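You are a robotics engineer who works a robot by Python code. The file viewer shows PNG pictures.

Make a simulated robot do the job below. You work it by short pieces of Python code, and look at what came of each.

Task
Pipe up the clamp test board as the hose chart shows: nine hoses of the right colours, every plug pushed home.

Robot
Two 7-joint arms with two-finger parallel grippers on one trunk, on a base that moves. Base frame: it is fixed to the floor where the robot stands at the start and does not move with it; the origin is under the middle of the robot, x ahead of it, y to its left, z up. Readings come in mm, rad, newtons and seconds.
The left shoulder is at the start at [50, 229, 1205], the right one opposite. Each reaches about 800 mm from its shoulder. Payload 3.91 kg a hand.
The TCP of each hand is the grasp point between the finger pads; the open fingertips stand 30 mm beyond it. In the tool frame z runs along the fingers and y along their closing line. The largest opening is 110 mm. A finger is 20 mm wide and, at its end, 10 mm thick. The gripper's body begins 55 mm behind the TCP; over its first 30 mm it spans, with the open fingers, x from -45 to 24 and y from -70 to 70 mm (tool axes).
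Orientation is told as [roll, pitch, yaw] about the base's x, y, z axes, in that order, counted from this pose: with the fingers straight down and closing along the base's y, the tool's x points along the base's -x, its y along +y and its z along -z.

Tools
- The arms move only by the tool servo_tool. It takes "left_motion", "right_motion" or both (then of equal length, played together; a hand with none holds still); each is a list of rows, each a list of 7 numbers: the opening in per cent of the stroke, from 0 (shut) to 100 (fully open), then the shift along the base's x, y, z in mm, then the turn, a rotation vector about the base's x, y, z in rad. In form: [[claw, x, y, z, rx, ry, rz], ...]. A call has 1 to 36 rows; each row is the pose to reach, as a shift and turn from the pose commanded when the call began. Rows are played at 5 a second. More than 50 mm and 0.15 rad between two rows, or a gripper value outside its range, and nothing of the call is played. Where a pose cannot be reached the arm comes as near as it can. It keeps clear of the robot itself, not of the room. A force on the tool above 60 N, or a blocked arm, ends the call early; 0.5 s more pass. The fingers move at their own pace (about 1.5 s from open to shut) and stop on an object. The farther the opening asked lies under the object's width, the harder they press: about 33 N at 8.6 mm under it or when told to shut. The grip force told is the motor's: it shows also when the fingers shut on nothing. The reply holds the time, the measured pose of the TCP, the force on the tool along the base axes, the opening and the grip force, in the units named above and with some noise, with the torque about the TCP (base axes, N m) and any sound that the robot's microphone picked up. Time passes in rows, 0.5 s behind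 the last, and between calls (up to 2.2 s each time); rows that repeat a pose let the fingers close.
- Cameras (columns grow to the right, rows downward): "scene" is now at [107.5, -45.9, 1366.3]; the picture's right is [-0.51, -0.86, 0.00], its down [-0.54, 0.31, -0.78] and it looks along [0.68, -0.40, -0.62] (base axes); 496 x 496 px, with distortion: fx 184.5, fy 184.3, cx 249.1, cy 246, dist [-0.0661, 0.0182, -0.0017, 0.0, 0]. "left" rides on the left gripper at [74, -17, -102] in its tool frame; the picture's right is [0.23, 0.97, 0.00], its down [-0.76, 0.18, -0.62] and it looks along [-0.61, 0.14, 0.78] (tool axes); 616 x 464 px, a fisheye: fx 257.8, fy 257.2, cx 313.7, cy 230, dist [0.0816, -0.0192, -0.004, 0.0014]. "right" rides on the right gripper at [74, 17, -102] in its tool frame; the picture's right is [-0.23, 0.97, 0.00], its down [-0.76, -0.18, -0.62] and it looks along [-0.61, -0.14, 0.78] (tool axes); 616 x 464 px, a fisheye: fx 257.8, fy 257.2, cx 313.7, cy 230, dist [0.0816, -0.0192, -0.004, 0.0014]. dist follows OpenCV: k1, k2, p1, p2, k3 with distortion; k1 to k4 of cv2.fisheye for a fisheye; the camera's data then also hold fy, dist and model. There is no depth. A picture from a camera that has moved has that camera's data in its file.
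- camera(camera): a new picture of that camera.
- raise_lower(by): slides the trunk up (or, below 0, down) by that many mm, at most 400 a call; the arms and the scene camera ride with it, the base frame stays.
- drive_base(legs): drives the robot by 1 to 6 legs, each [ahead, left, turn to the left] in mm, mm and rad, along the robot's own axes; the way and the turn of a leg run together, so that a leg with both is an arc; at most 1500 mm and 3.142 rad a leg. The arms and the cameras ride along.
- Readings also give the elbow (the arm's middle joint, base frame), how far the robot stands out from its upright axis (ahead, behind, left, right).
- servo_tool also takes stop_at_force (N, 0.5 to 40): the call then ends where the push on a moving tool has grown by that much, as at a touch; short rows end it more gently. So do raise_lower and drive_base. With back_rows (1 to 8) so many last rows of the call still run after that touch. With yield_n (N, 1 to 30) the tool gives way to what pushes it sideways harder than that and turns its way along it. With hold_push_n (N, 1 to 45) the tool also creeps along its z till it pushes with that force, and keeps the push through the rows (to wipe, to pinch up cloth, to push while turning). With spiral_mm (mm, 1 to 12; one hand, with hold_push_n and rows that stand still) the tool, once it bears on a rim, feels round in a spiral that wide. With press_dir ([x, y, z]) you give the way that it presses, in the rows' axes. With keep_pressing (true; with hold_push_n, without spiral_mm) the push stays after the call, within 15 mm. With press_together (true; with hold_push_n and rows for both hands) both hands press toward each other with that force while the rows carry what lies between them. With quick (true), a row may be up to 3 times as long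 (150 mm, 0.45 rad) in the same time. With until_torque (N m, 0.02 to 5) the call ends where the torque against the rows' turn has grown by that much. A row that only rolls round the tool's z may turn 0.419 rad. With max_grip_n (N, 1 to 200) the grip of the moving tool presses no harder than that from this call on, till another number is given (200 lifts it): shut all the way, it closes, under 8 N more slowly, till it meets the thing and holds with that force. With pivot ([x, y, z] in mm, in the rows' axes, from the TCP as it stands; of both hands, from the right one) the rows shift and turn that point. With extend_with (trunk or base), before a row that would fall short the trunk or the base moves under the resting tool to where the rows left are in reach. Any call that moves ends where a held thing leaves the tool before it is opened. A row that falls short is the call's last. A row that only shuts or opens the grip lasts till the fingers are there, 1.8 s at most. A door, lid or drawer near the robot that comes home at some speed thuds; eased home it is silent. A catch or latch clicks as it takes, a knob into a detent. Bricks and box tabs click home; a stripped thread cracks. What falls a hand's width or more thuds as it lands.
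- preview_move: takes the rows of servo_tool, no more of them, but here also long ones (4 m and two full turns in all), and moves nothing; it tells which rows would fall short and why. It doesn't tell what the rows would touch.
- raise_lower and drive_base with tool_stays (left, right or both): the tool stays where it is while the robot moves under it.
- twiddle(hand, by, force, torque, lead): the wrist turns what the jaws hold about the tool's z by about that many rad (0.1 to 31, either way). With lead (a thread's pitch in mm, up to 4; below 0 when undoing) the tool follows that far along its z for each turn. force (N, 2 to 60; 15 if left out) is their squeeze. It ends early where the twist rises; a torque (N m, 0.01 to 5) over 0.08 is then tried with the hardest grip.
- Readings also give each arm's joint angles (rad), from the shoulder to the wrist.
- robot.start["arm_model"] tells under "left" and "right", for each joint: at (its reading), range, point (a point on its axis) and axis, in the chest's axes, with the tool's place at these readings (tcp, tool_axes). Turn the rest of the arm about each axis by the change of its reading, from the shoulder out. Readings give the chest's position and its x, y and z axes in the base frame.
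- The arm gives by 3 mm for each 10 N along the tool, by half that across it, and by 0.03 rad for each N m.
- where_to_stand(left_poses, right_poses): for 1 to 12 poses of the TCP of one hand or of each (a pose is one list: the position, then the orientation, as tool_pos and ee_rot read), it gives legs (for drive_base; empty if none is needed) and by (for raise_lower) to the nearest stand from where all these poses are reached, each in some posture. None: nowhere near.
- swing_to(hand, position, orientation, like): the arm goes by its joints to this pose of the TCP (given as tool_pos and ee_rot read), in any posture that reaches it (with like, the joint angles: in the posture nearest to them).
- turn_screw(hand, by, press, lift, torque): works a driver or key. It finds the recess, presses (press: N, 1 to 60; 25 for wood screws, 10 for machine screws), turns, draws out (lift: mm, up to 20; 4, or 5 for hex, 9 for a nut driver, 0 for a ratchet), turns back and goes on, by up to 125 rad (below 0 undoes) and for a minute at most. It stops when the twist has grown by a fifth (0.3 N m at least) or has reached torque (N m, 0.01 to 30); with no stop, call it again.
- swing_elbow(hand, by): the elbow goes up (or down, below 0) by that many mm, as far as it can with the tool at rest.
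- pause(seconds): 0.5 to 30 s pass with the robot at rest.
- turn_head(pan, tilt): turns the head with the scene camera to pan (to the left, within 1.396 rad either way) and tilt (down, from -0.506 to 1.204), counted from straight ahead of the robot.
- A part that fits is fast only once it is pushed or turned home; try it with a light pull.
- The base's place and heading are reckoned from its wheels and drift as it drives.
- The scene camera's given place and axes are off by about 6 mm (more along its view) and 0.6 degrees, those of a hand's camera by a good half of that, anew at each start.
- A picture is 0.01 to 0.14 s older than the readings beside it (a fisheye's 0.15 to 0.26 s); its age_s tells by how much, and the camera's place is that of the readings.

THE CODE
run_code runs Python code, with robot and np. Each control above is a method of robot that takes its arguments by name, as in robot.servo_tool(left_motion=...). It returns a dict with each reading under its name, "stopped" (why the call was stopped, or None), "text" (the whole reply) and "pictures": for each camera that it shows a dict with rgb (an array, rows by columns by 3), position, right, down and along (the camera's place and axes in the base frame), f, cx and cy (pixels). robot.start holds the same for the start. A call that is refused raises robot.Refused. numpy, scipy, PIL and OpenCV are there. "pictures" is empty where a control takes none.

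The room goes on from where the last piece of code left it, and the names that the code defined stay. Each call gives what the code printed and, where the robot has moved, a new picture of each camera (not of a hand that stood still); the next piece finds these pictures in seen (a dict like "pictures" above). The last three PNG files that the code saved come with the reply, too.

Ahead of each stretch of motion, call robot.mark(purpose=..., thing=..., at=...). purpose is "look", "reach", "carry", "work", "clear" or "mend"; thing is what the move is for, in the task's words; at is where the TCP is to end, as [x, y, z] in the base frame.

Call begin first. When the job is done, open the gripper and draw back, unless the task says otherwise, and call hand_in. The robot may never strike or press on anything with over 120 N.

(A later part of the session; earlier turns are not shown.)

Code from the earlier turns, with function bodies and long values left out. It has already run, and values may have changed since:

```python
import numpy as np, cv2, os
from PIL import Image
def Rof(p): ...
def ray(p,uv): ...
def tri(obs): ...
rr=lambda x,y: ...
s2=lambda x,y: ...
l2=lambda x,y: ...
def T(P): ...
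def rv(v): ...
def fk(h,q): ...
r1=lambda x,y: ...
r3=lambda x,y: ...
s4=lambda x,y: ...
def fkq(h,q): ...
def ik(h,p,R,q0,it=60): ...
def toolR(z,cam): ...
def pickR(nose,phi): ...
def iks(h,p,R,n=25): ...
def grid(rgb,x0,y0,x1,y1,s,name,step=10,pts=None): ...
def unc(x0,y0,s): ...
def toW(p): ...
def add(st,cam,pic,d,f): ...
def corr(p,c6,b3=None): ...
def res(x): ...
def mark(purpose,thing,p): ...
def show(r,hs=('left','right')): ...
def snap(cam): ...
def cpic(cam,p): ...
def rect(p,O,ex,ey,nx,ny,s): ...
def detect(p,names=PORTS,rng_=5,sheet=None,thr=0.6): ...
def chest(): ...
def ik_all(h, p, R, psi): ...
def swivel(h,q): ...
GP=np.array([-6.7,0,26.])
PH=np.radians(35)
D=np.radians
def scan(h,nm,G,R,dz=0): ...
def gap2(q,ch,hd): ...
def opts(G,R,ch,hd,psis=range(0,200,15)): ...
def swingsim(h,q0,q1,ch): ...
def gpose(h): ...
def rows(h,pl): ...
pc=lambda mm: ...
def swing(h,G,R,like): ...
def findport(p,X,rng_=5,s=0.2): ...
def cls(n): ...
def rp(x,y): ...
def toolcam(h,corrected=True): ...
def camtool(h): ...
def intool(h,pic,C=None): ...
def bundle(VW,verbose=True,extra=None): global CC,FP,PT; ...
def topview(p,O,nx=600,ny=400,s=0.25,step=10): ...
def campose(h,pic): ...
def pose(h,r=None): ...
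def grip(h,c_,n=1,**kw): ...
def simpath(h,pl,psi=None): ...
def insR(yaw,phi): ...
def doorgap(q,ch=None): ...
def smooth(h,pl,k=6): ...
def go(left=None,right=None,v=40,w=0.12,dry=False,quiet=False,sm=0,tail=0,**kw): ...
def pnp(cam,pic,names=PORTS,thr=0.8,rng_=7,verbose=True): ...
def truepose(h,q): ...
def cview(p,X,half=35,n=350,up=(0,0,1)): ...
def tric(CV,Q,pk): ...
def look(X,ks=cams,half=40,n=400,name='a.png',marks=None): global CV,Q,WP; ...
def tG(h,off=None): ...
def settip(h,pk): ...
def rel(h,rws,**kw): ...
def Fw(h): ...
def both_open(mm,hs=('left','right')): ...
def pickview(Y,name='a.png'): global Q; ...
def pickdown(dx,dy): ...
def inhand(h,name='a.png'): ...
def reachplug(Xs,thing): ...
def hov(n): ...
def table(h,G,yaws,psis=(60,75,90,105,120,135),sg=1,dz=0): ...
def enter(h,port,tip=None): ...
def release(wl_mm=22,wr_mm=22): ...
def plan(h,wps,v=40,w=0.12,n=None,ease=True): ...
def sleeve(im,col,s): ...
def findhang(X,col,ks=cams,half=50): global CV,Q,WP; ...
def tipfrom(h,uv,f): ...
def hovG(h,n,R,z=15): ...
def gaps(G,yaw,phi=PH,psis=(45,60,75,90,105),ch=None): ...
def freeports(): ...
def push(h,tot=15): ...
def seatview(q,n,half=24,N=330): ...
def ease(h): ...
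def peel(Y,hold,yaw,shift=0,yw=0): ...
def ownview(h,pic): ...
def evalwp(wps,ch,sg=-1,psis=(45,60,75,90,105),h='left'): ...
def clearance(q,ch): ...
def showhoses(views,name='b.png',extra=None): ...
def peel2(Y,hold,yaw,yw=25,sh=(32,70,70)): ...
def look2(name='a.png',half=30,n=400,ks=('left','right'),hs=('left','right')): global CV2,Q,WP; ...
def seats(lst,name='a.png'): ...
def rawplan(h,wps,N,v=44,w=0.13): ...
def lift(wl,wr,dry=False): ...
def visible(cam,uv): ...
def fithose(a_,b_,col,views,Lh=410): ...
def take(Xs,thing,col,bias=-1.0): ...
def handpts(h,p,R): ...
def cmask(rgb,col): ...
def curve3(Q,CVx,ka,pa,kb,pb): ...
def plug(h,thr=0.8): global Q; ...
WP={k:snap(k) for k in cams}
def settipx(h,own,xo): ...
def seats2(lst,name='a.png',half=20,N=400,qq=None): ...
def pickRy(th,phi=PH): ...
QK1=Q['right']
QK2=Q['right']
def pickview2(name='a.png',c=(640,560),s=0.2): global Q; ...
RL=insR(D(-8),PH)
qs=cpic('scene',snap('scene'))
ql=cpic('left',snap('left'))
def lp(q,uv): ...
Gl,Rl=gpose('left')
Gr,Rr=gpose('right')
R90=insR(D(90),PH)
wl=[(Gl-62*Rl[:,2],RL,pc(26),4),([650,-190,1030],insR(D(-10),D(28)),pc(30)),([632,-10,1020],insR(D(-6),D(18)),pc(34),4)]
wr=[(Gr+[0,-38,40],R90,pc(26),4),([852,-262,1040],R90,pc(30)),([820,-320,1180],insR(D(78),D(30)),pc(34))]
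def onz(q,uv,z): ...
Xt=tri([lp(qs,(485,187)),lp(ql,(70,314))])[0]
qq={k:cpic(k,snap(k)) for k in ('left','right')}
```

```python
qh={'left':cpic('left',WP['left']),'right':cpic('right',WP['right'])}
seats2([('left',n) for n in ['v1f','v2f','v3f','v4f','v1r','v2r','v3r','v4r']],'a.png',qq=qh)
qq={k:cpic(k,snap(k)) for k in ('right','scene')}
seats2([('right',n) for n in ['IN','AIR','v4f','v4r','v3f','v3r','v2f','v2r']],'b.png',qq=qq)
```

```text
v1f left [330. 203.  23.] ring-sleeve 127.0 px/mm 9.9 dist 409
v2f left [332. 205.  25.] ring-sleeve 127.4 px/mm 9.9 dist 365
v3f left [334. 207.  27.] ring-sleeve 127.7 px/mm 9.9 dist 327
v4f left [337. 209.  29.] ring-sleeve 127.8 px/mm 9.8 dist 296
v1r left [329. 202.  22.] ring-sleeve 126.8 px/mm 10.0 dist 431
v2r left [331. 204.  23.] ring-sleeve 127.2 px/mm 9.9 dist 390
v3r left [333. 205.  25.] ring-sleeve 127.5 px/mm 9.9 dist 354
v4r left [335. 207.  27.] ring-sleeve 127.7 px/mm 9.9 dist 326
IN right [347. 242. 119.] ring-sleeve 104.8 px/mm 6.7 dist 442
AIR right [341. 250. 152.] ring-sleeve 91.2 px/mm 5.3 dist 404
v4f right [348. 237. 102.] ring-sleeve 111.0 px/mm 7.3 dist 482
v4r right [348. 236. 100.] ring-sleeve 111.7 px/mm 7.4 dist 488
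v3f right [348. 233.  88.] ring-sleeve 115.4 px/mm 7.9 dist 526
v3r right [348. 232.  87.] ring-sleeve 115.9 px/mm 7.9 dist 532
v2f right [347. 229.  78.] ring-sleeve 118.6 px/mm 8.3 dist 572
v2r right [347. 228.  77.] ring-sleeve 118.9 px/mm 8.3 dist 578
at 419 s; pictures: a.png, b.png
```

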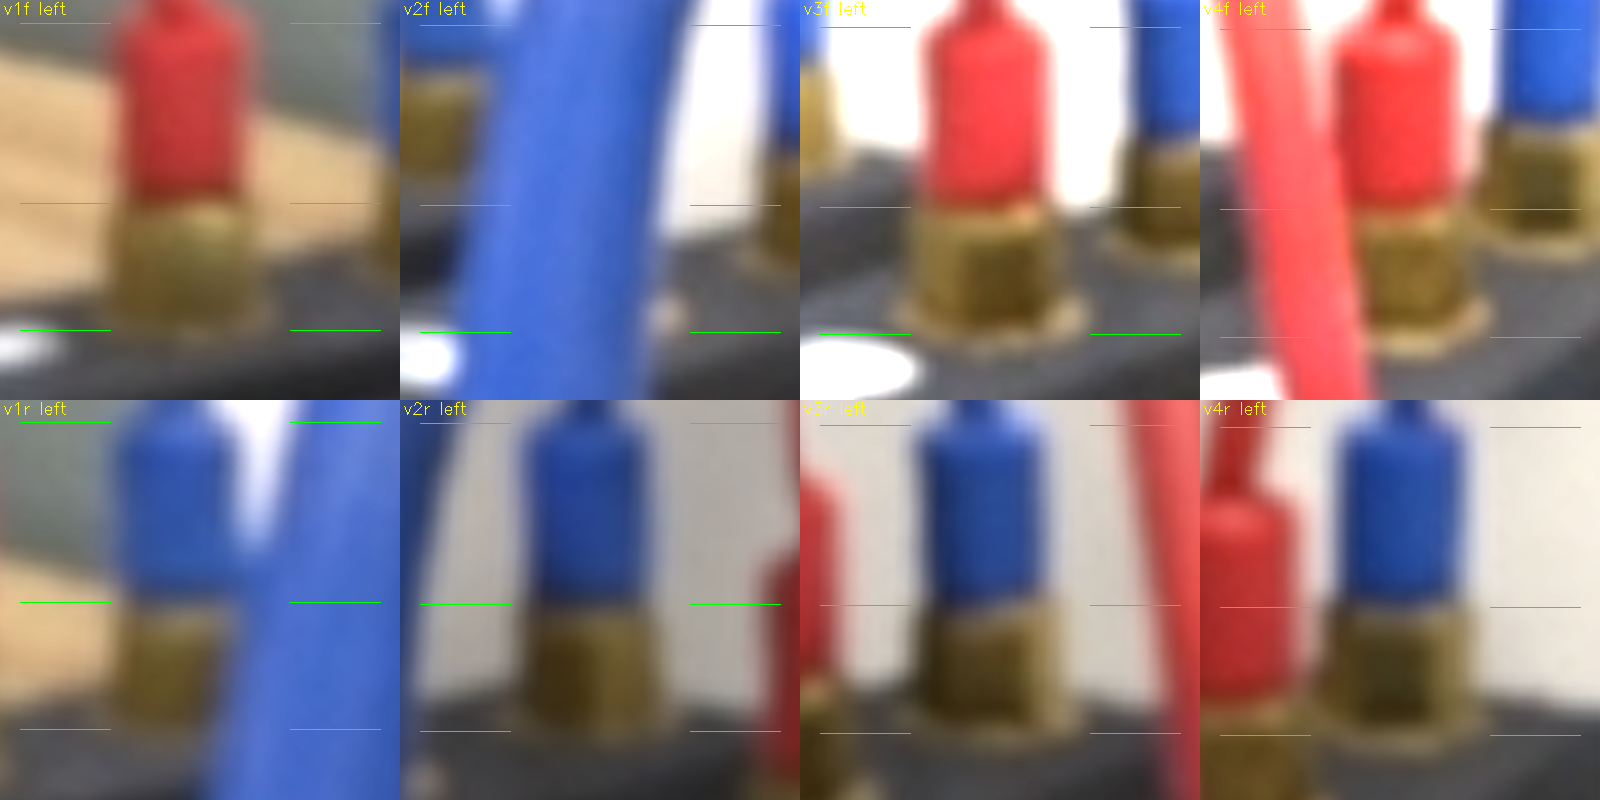

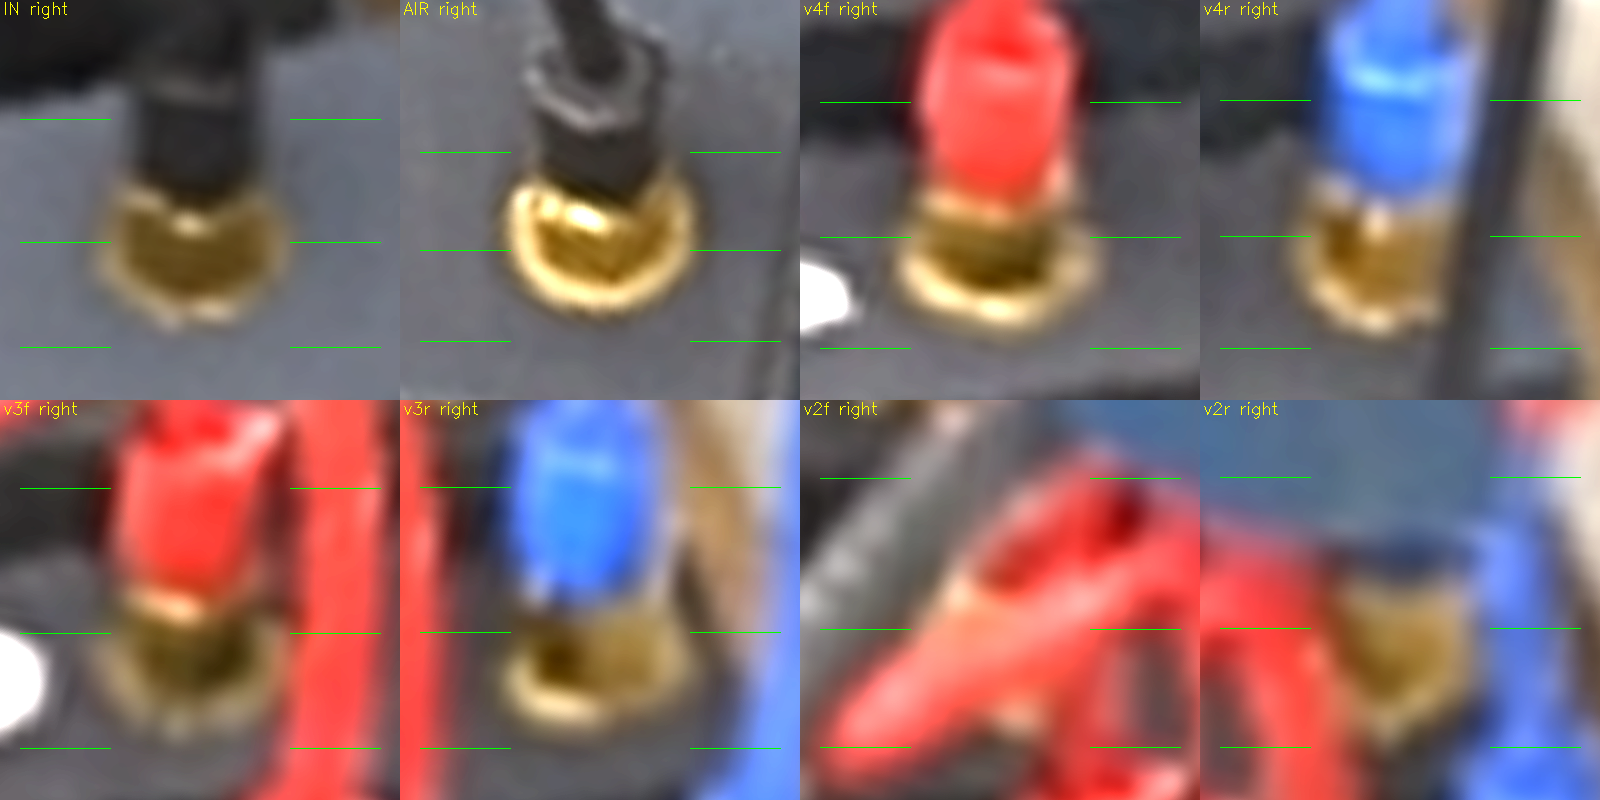

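```python
for G_,yw,ph in (([605,115,1060],8,18),([610,120,1050],12,20),([600,105,1070],5,12),([615,110,1060],15,22)):
    print(yw,ph,end='');evalwp([(G_,insR(D(yw),D(ph)))],chest())
wl=[([605,112,1060],insR(D(10),D(16)),100,6)]
pls=go(left=wl,right=[(gpose('right')[0]+[-25,-10,15],gpose('right')[1],100,6)],v=25,dry=True,sm=0,tail=2)
```

```text
8 18   [ 605  115 1060]        -               -               -               -               -       
12 20   [ 610  120 1050]        -               -               -               -               -       
5 12   [ 600  105 1070]  178( 2.0 -1.0)  133( 1.9 -1.2)   96( 1.8 -1.4)  101( 1.7 -1.7)  124( 1.6 -1.9)
15 22   [ 615  110 1060]        -               -               -               -               -       
9 rows left hand would fall short: row 6, 7, 8, 9 (row 6: joint 4 at its end (1 is at the shoulder); short by 22.0 mm and 0.052 rad; the last pose is in reach with the trunk moved by -50.0 mm; with extend_with the robot looks for a place from which the rows are in reach)
  gaps {60: 173, 75: 153, 90: 152}
at 419 s; pictures: scene
```

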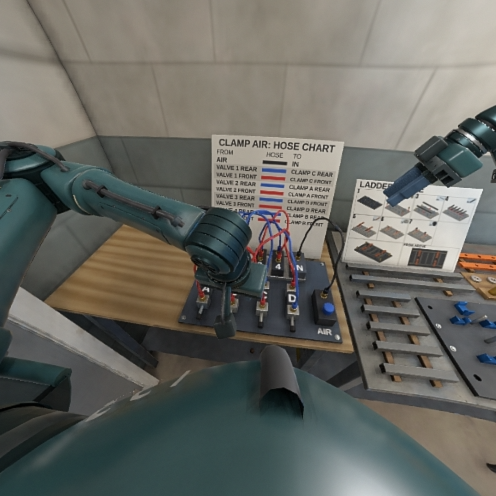

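```python
wl=[([622,10,1095],insR(D(-4),D(12)),100,7)]
wr=[(gpose('right')[0]+[-25,-10,15],gpose('right')[1],100,7)]
evalwp(wl,chest())
pls=go(left=wl,right=wr,v=25,dry=True,tail=2)
txt=robot.preview_move(left_motion=rows('left',pls['left']),right_motion=rows('right',pls['right']))['text']
if 'every row is in reach' in txt:
    mark('clear','clamp test board',np.array(wl[0][0])-wl[0][1]@GP)
    r=go(left=wl,right=wr,v=25,tail=2)
    qq={k:cpic(k,snap(k)) for k in ('left',)}
    seats2([('left',n) for n in ['v1f','v2f','v3f','v4f','Ar','Br','Cr','Dr']],'a.png',qq=qq)
    Image.fromarray(cview(qq['left'],np.array([770,-60,960.]),270,1000)[0]).save('b.png')
```

```text
[ 622   10 1095]  228( 2.1 -1.0)  203( 1.9 -1.3)  194( 1.8 -1.5)  204( 1.7 -1.7)  227( 1.6 -2.0)
10 rows every row is in reach
  gaps {60: 203, 75: 194, 90: 204}
t 421.5 stopped: None chest [ 292.8  -68.9 1201. ]
  left [ 610.4   10.5 1119. ] z [ 0.212 -0.021 -0.977] x [-0.975  0.069 -0.213] F [0.2 0.3 0.6] M [ 0.03 -0.02  0.01] w 110.0 0.0 elb [ 601.  315. 1285.] q [1.876, 0.581, -1.452, 2.292, 1.737, -1.627, 1.655]
  right [ 792.8 -343.5 1209.1] z [ 0.107  0.481 -0.87 ] x [-0.183 -0.851 -0.493] F [ 0.3 -0.3  0.6] M [-0.03 -0.01  0.02] w 109.9 0.0 elb [ 523. -542. 1243.] q [1.772, 0.988, -1.3, 1.445, 2.019, -1.658, -0.764]
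  >> left joints allow a turn about the tool's z of: [4.538, -1.396]
  >> right joints allow a turn about the tool's z of: [3.84, -2.269]
   left G [ 622.4    9.5 1095. ] aim [ 622   10 1095] psi 84
   right G [ 795.8 -330.4 1191.4] aim [ 795.9 -329.5 1191.8] psi 105
   doorgap 197
v1f left [348. 235.  94.] ring-sleeve 113.4 px/mm 7.6 dist 439
v2f left [348. 236.  96.] ring-sleeve 112.6 px/mm 7.5 dist 433
v3f left [348. 235.  95.] ring-sleeve 112.9 px/mm 7.6 dist 435
v4f left [348. 234.  92.] ring-sleeve 114.1 px/mm 7.7 dist 445
Ar left [346. 244. 124.] ring-sleeve 102.5 px/mm 6.4 dist 397
Br left [345. 246. 133.] ring-sleeve 99.0 px/mm 6.1 dist 384
Cr left [345. 245. 129.] ring-sleeve 100.4 px/mm 6.2 dist 389
Dr left [347. 241. 116.] ring-sleeve 105.7 px/mm 6.8 dist 412
at 422 s; pictures: scene, right, left, a.png, b.png
```

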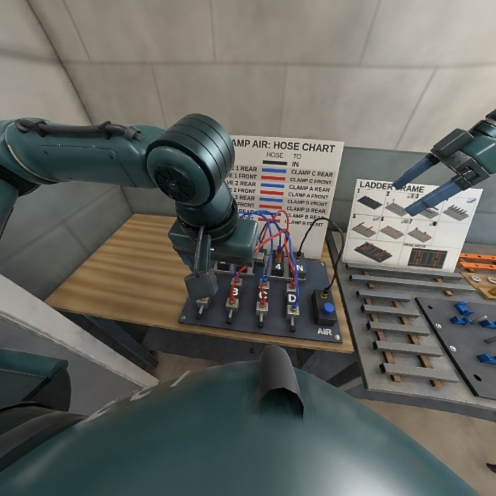

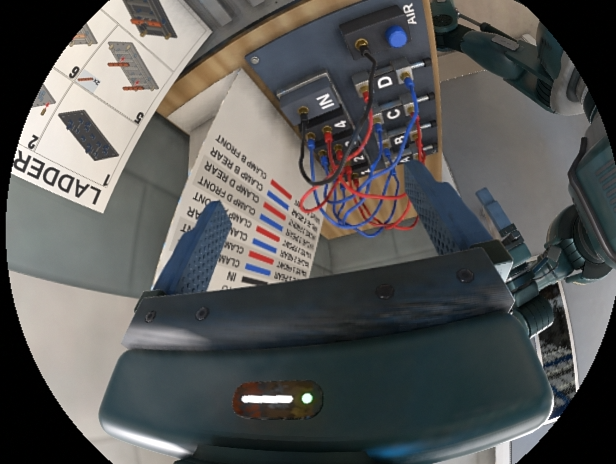

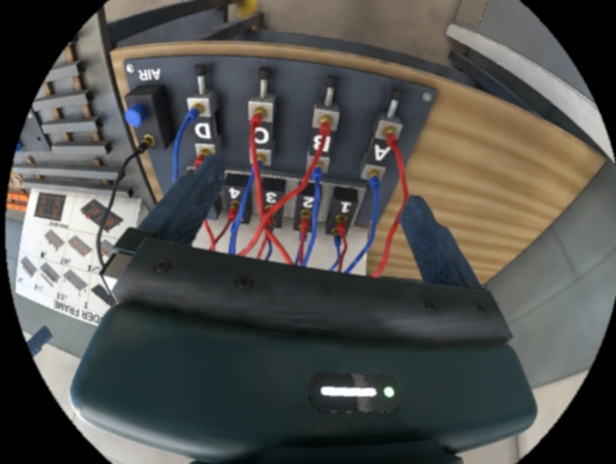

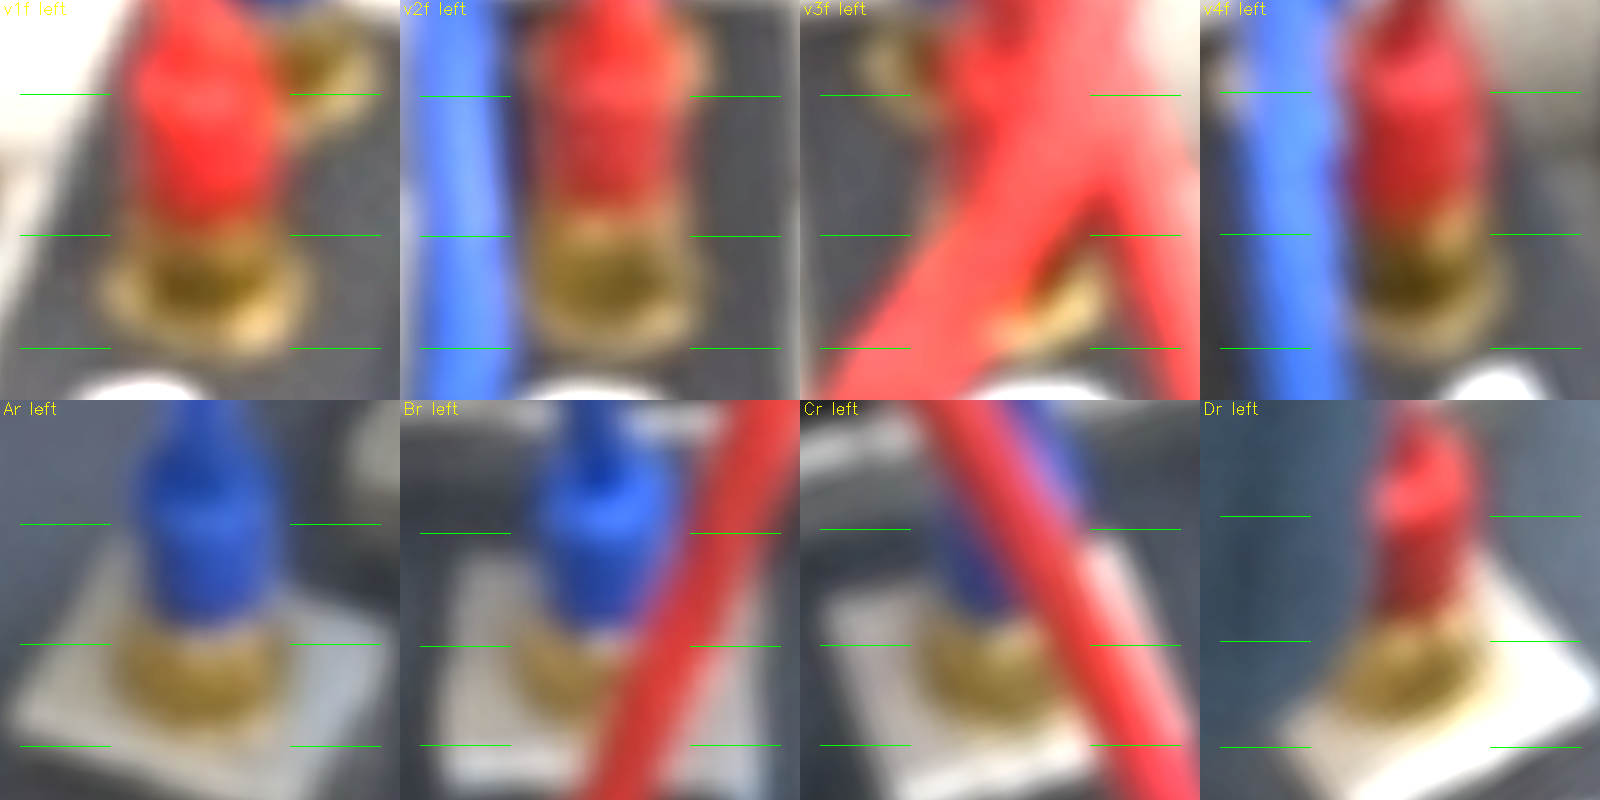

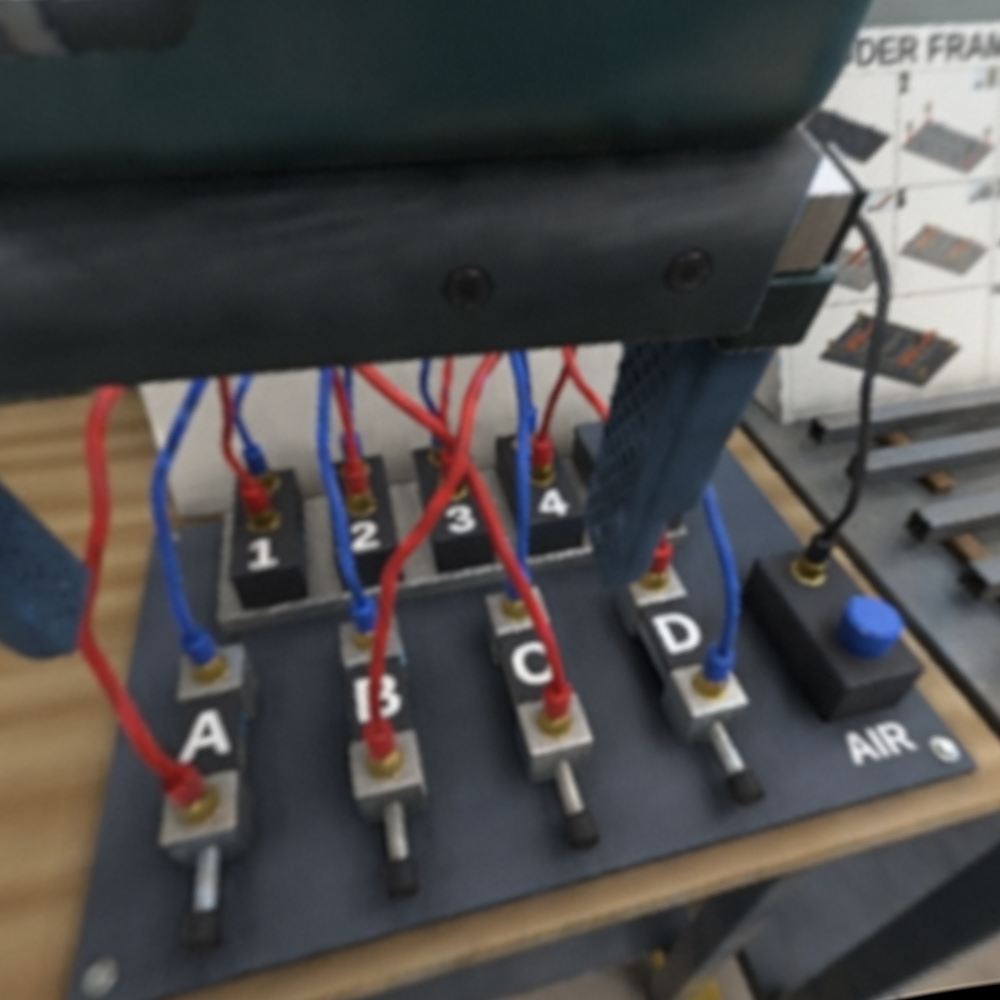

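```python
qq={'k1':QK1,'k2':QK2,'hr':qh['right'],'ql':ql,'now':cpic('right',snap('right')),'sc':cpic('scene',snap('scene'))}
seats2([('k1','v2f'),('k1','v1f'),('k1','v2r'),('k1','v1r'),('k2','v2f'),('k2','v1f'),('hr','v2f'),('hr','v3f'),('ql','v2f'),('now','v2f'),('now','v3f'),('now','v1f')],'a.png',qq=qq)
```

```text
v2f k1 [333. 205.  25.] ring-sleeve 127.4 px/mm 9.9 dist 361
v1f k1 [330. 203.  23.] ring-sleeve 127.0 px/mm 9.9 dist 416
v2r k1 [332. 205.  25.] ring-sleeve 127.3 px/mm 9.9 dist 375
v1r k1 [330. 203.  22.] ring-sleeve 126.9 px/mm 10.0 dist 428
v2f k2 [327. 200.  17.] ring-sleeve 127.2 px/mm 10.1 dist 329
v1f k2 [325. 199.  16.] ring-sleeve 126.5 px/mm 10.1 dist 384
v2f hr [336. 208.  30.] ring-sleeve 127.5 px/mm 9.8 dist 338
v3f hr [340. 212.  35.] ring-sleeve 127.3 px/mm 9.6 dist 282
v2f ql [327. 200.  18.] ring-sleeve 126.9 px/mm 10.1 dist 364
v2f now [348. 229.  79.] ring-sleeve 118.3 px/mm 8.2 dist 593
v3f now [348. 233.  89.] ring-sleeve 115.2 px/mm 7.8 dist 547
v1f now [346. 226.  70.] ring-sleeve 120.5 px/mm 8.5 dist 642
at 422 s; pictures: a.png
```

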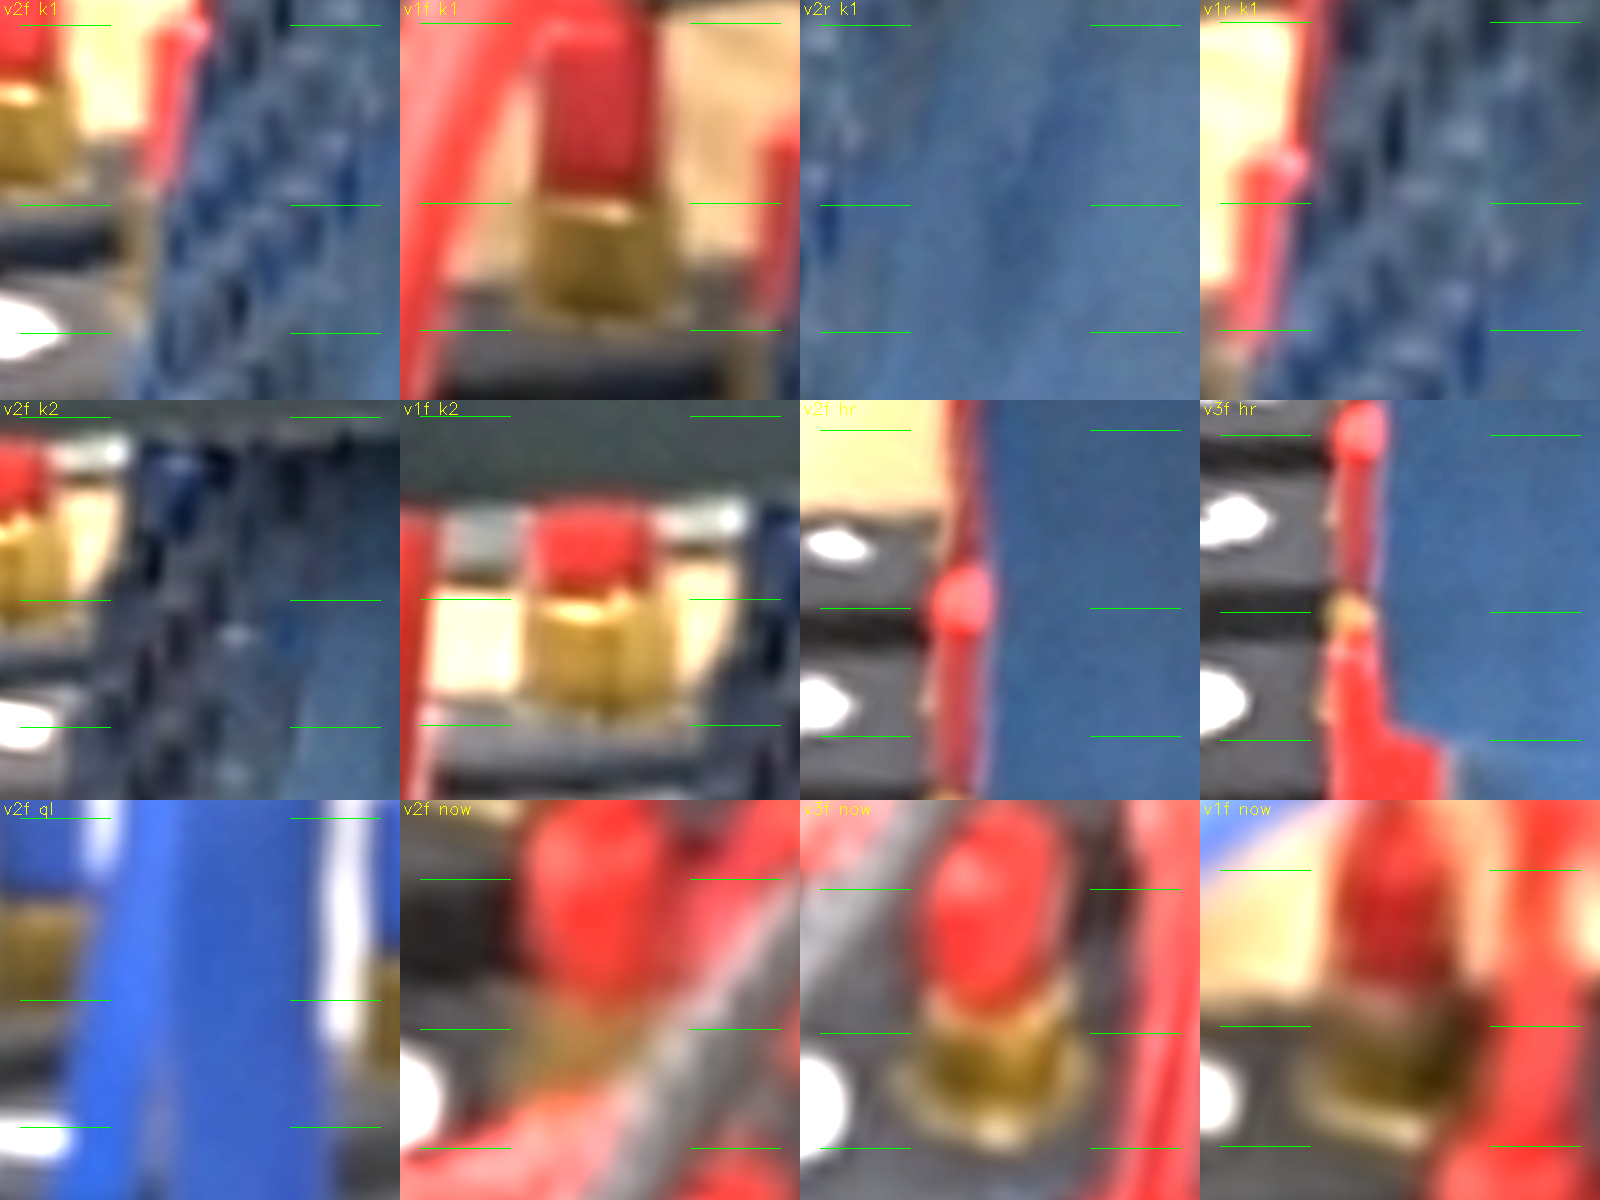

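Request:
hand_in()

```text
Handed in.
```

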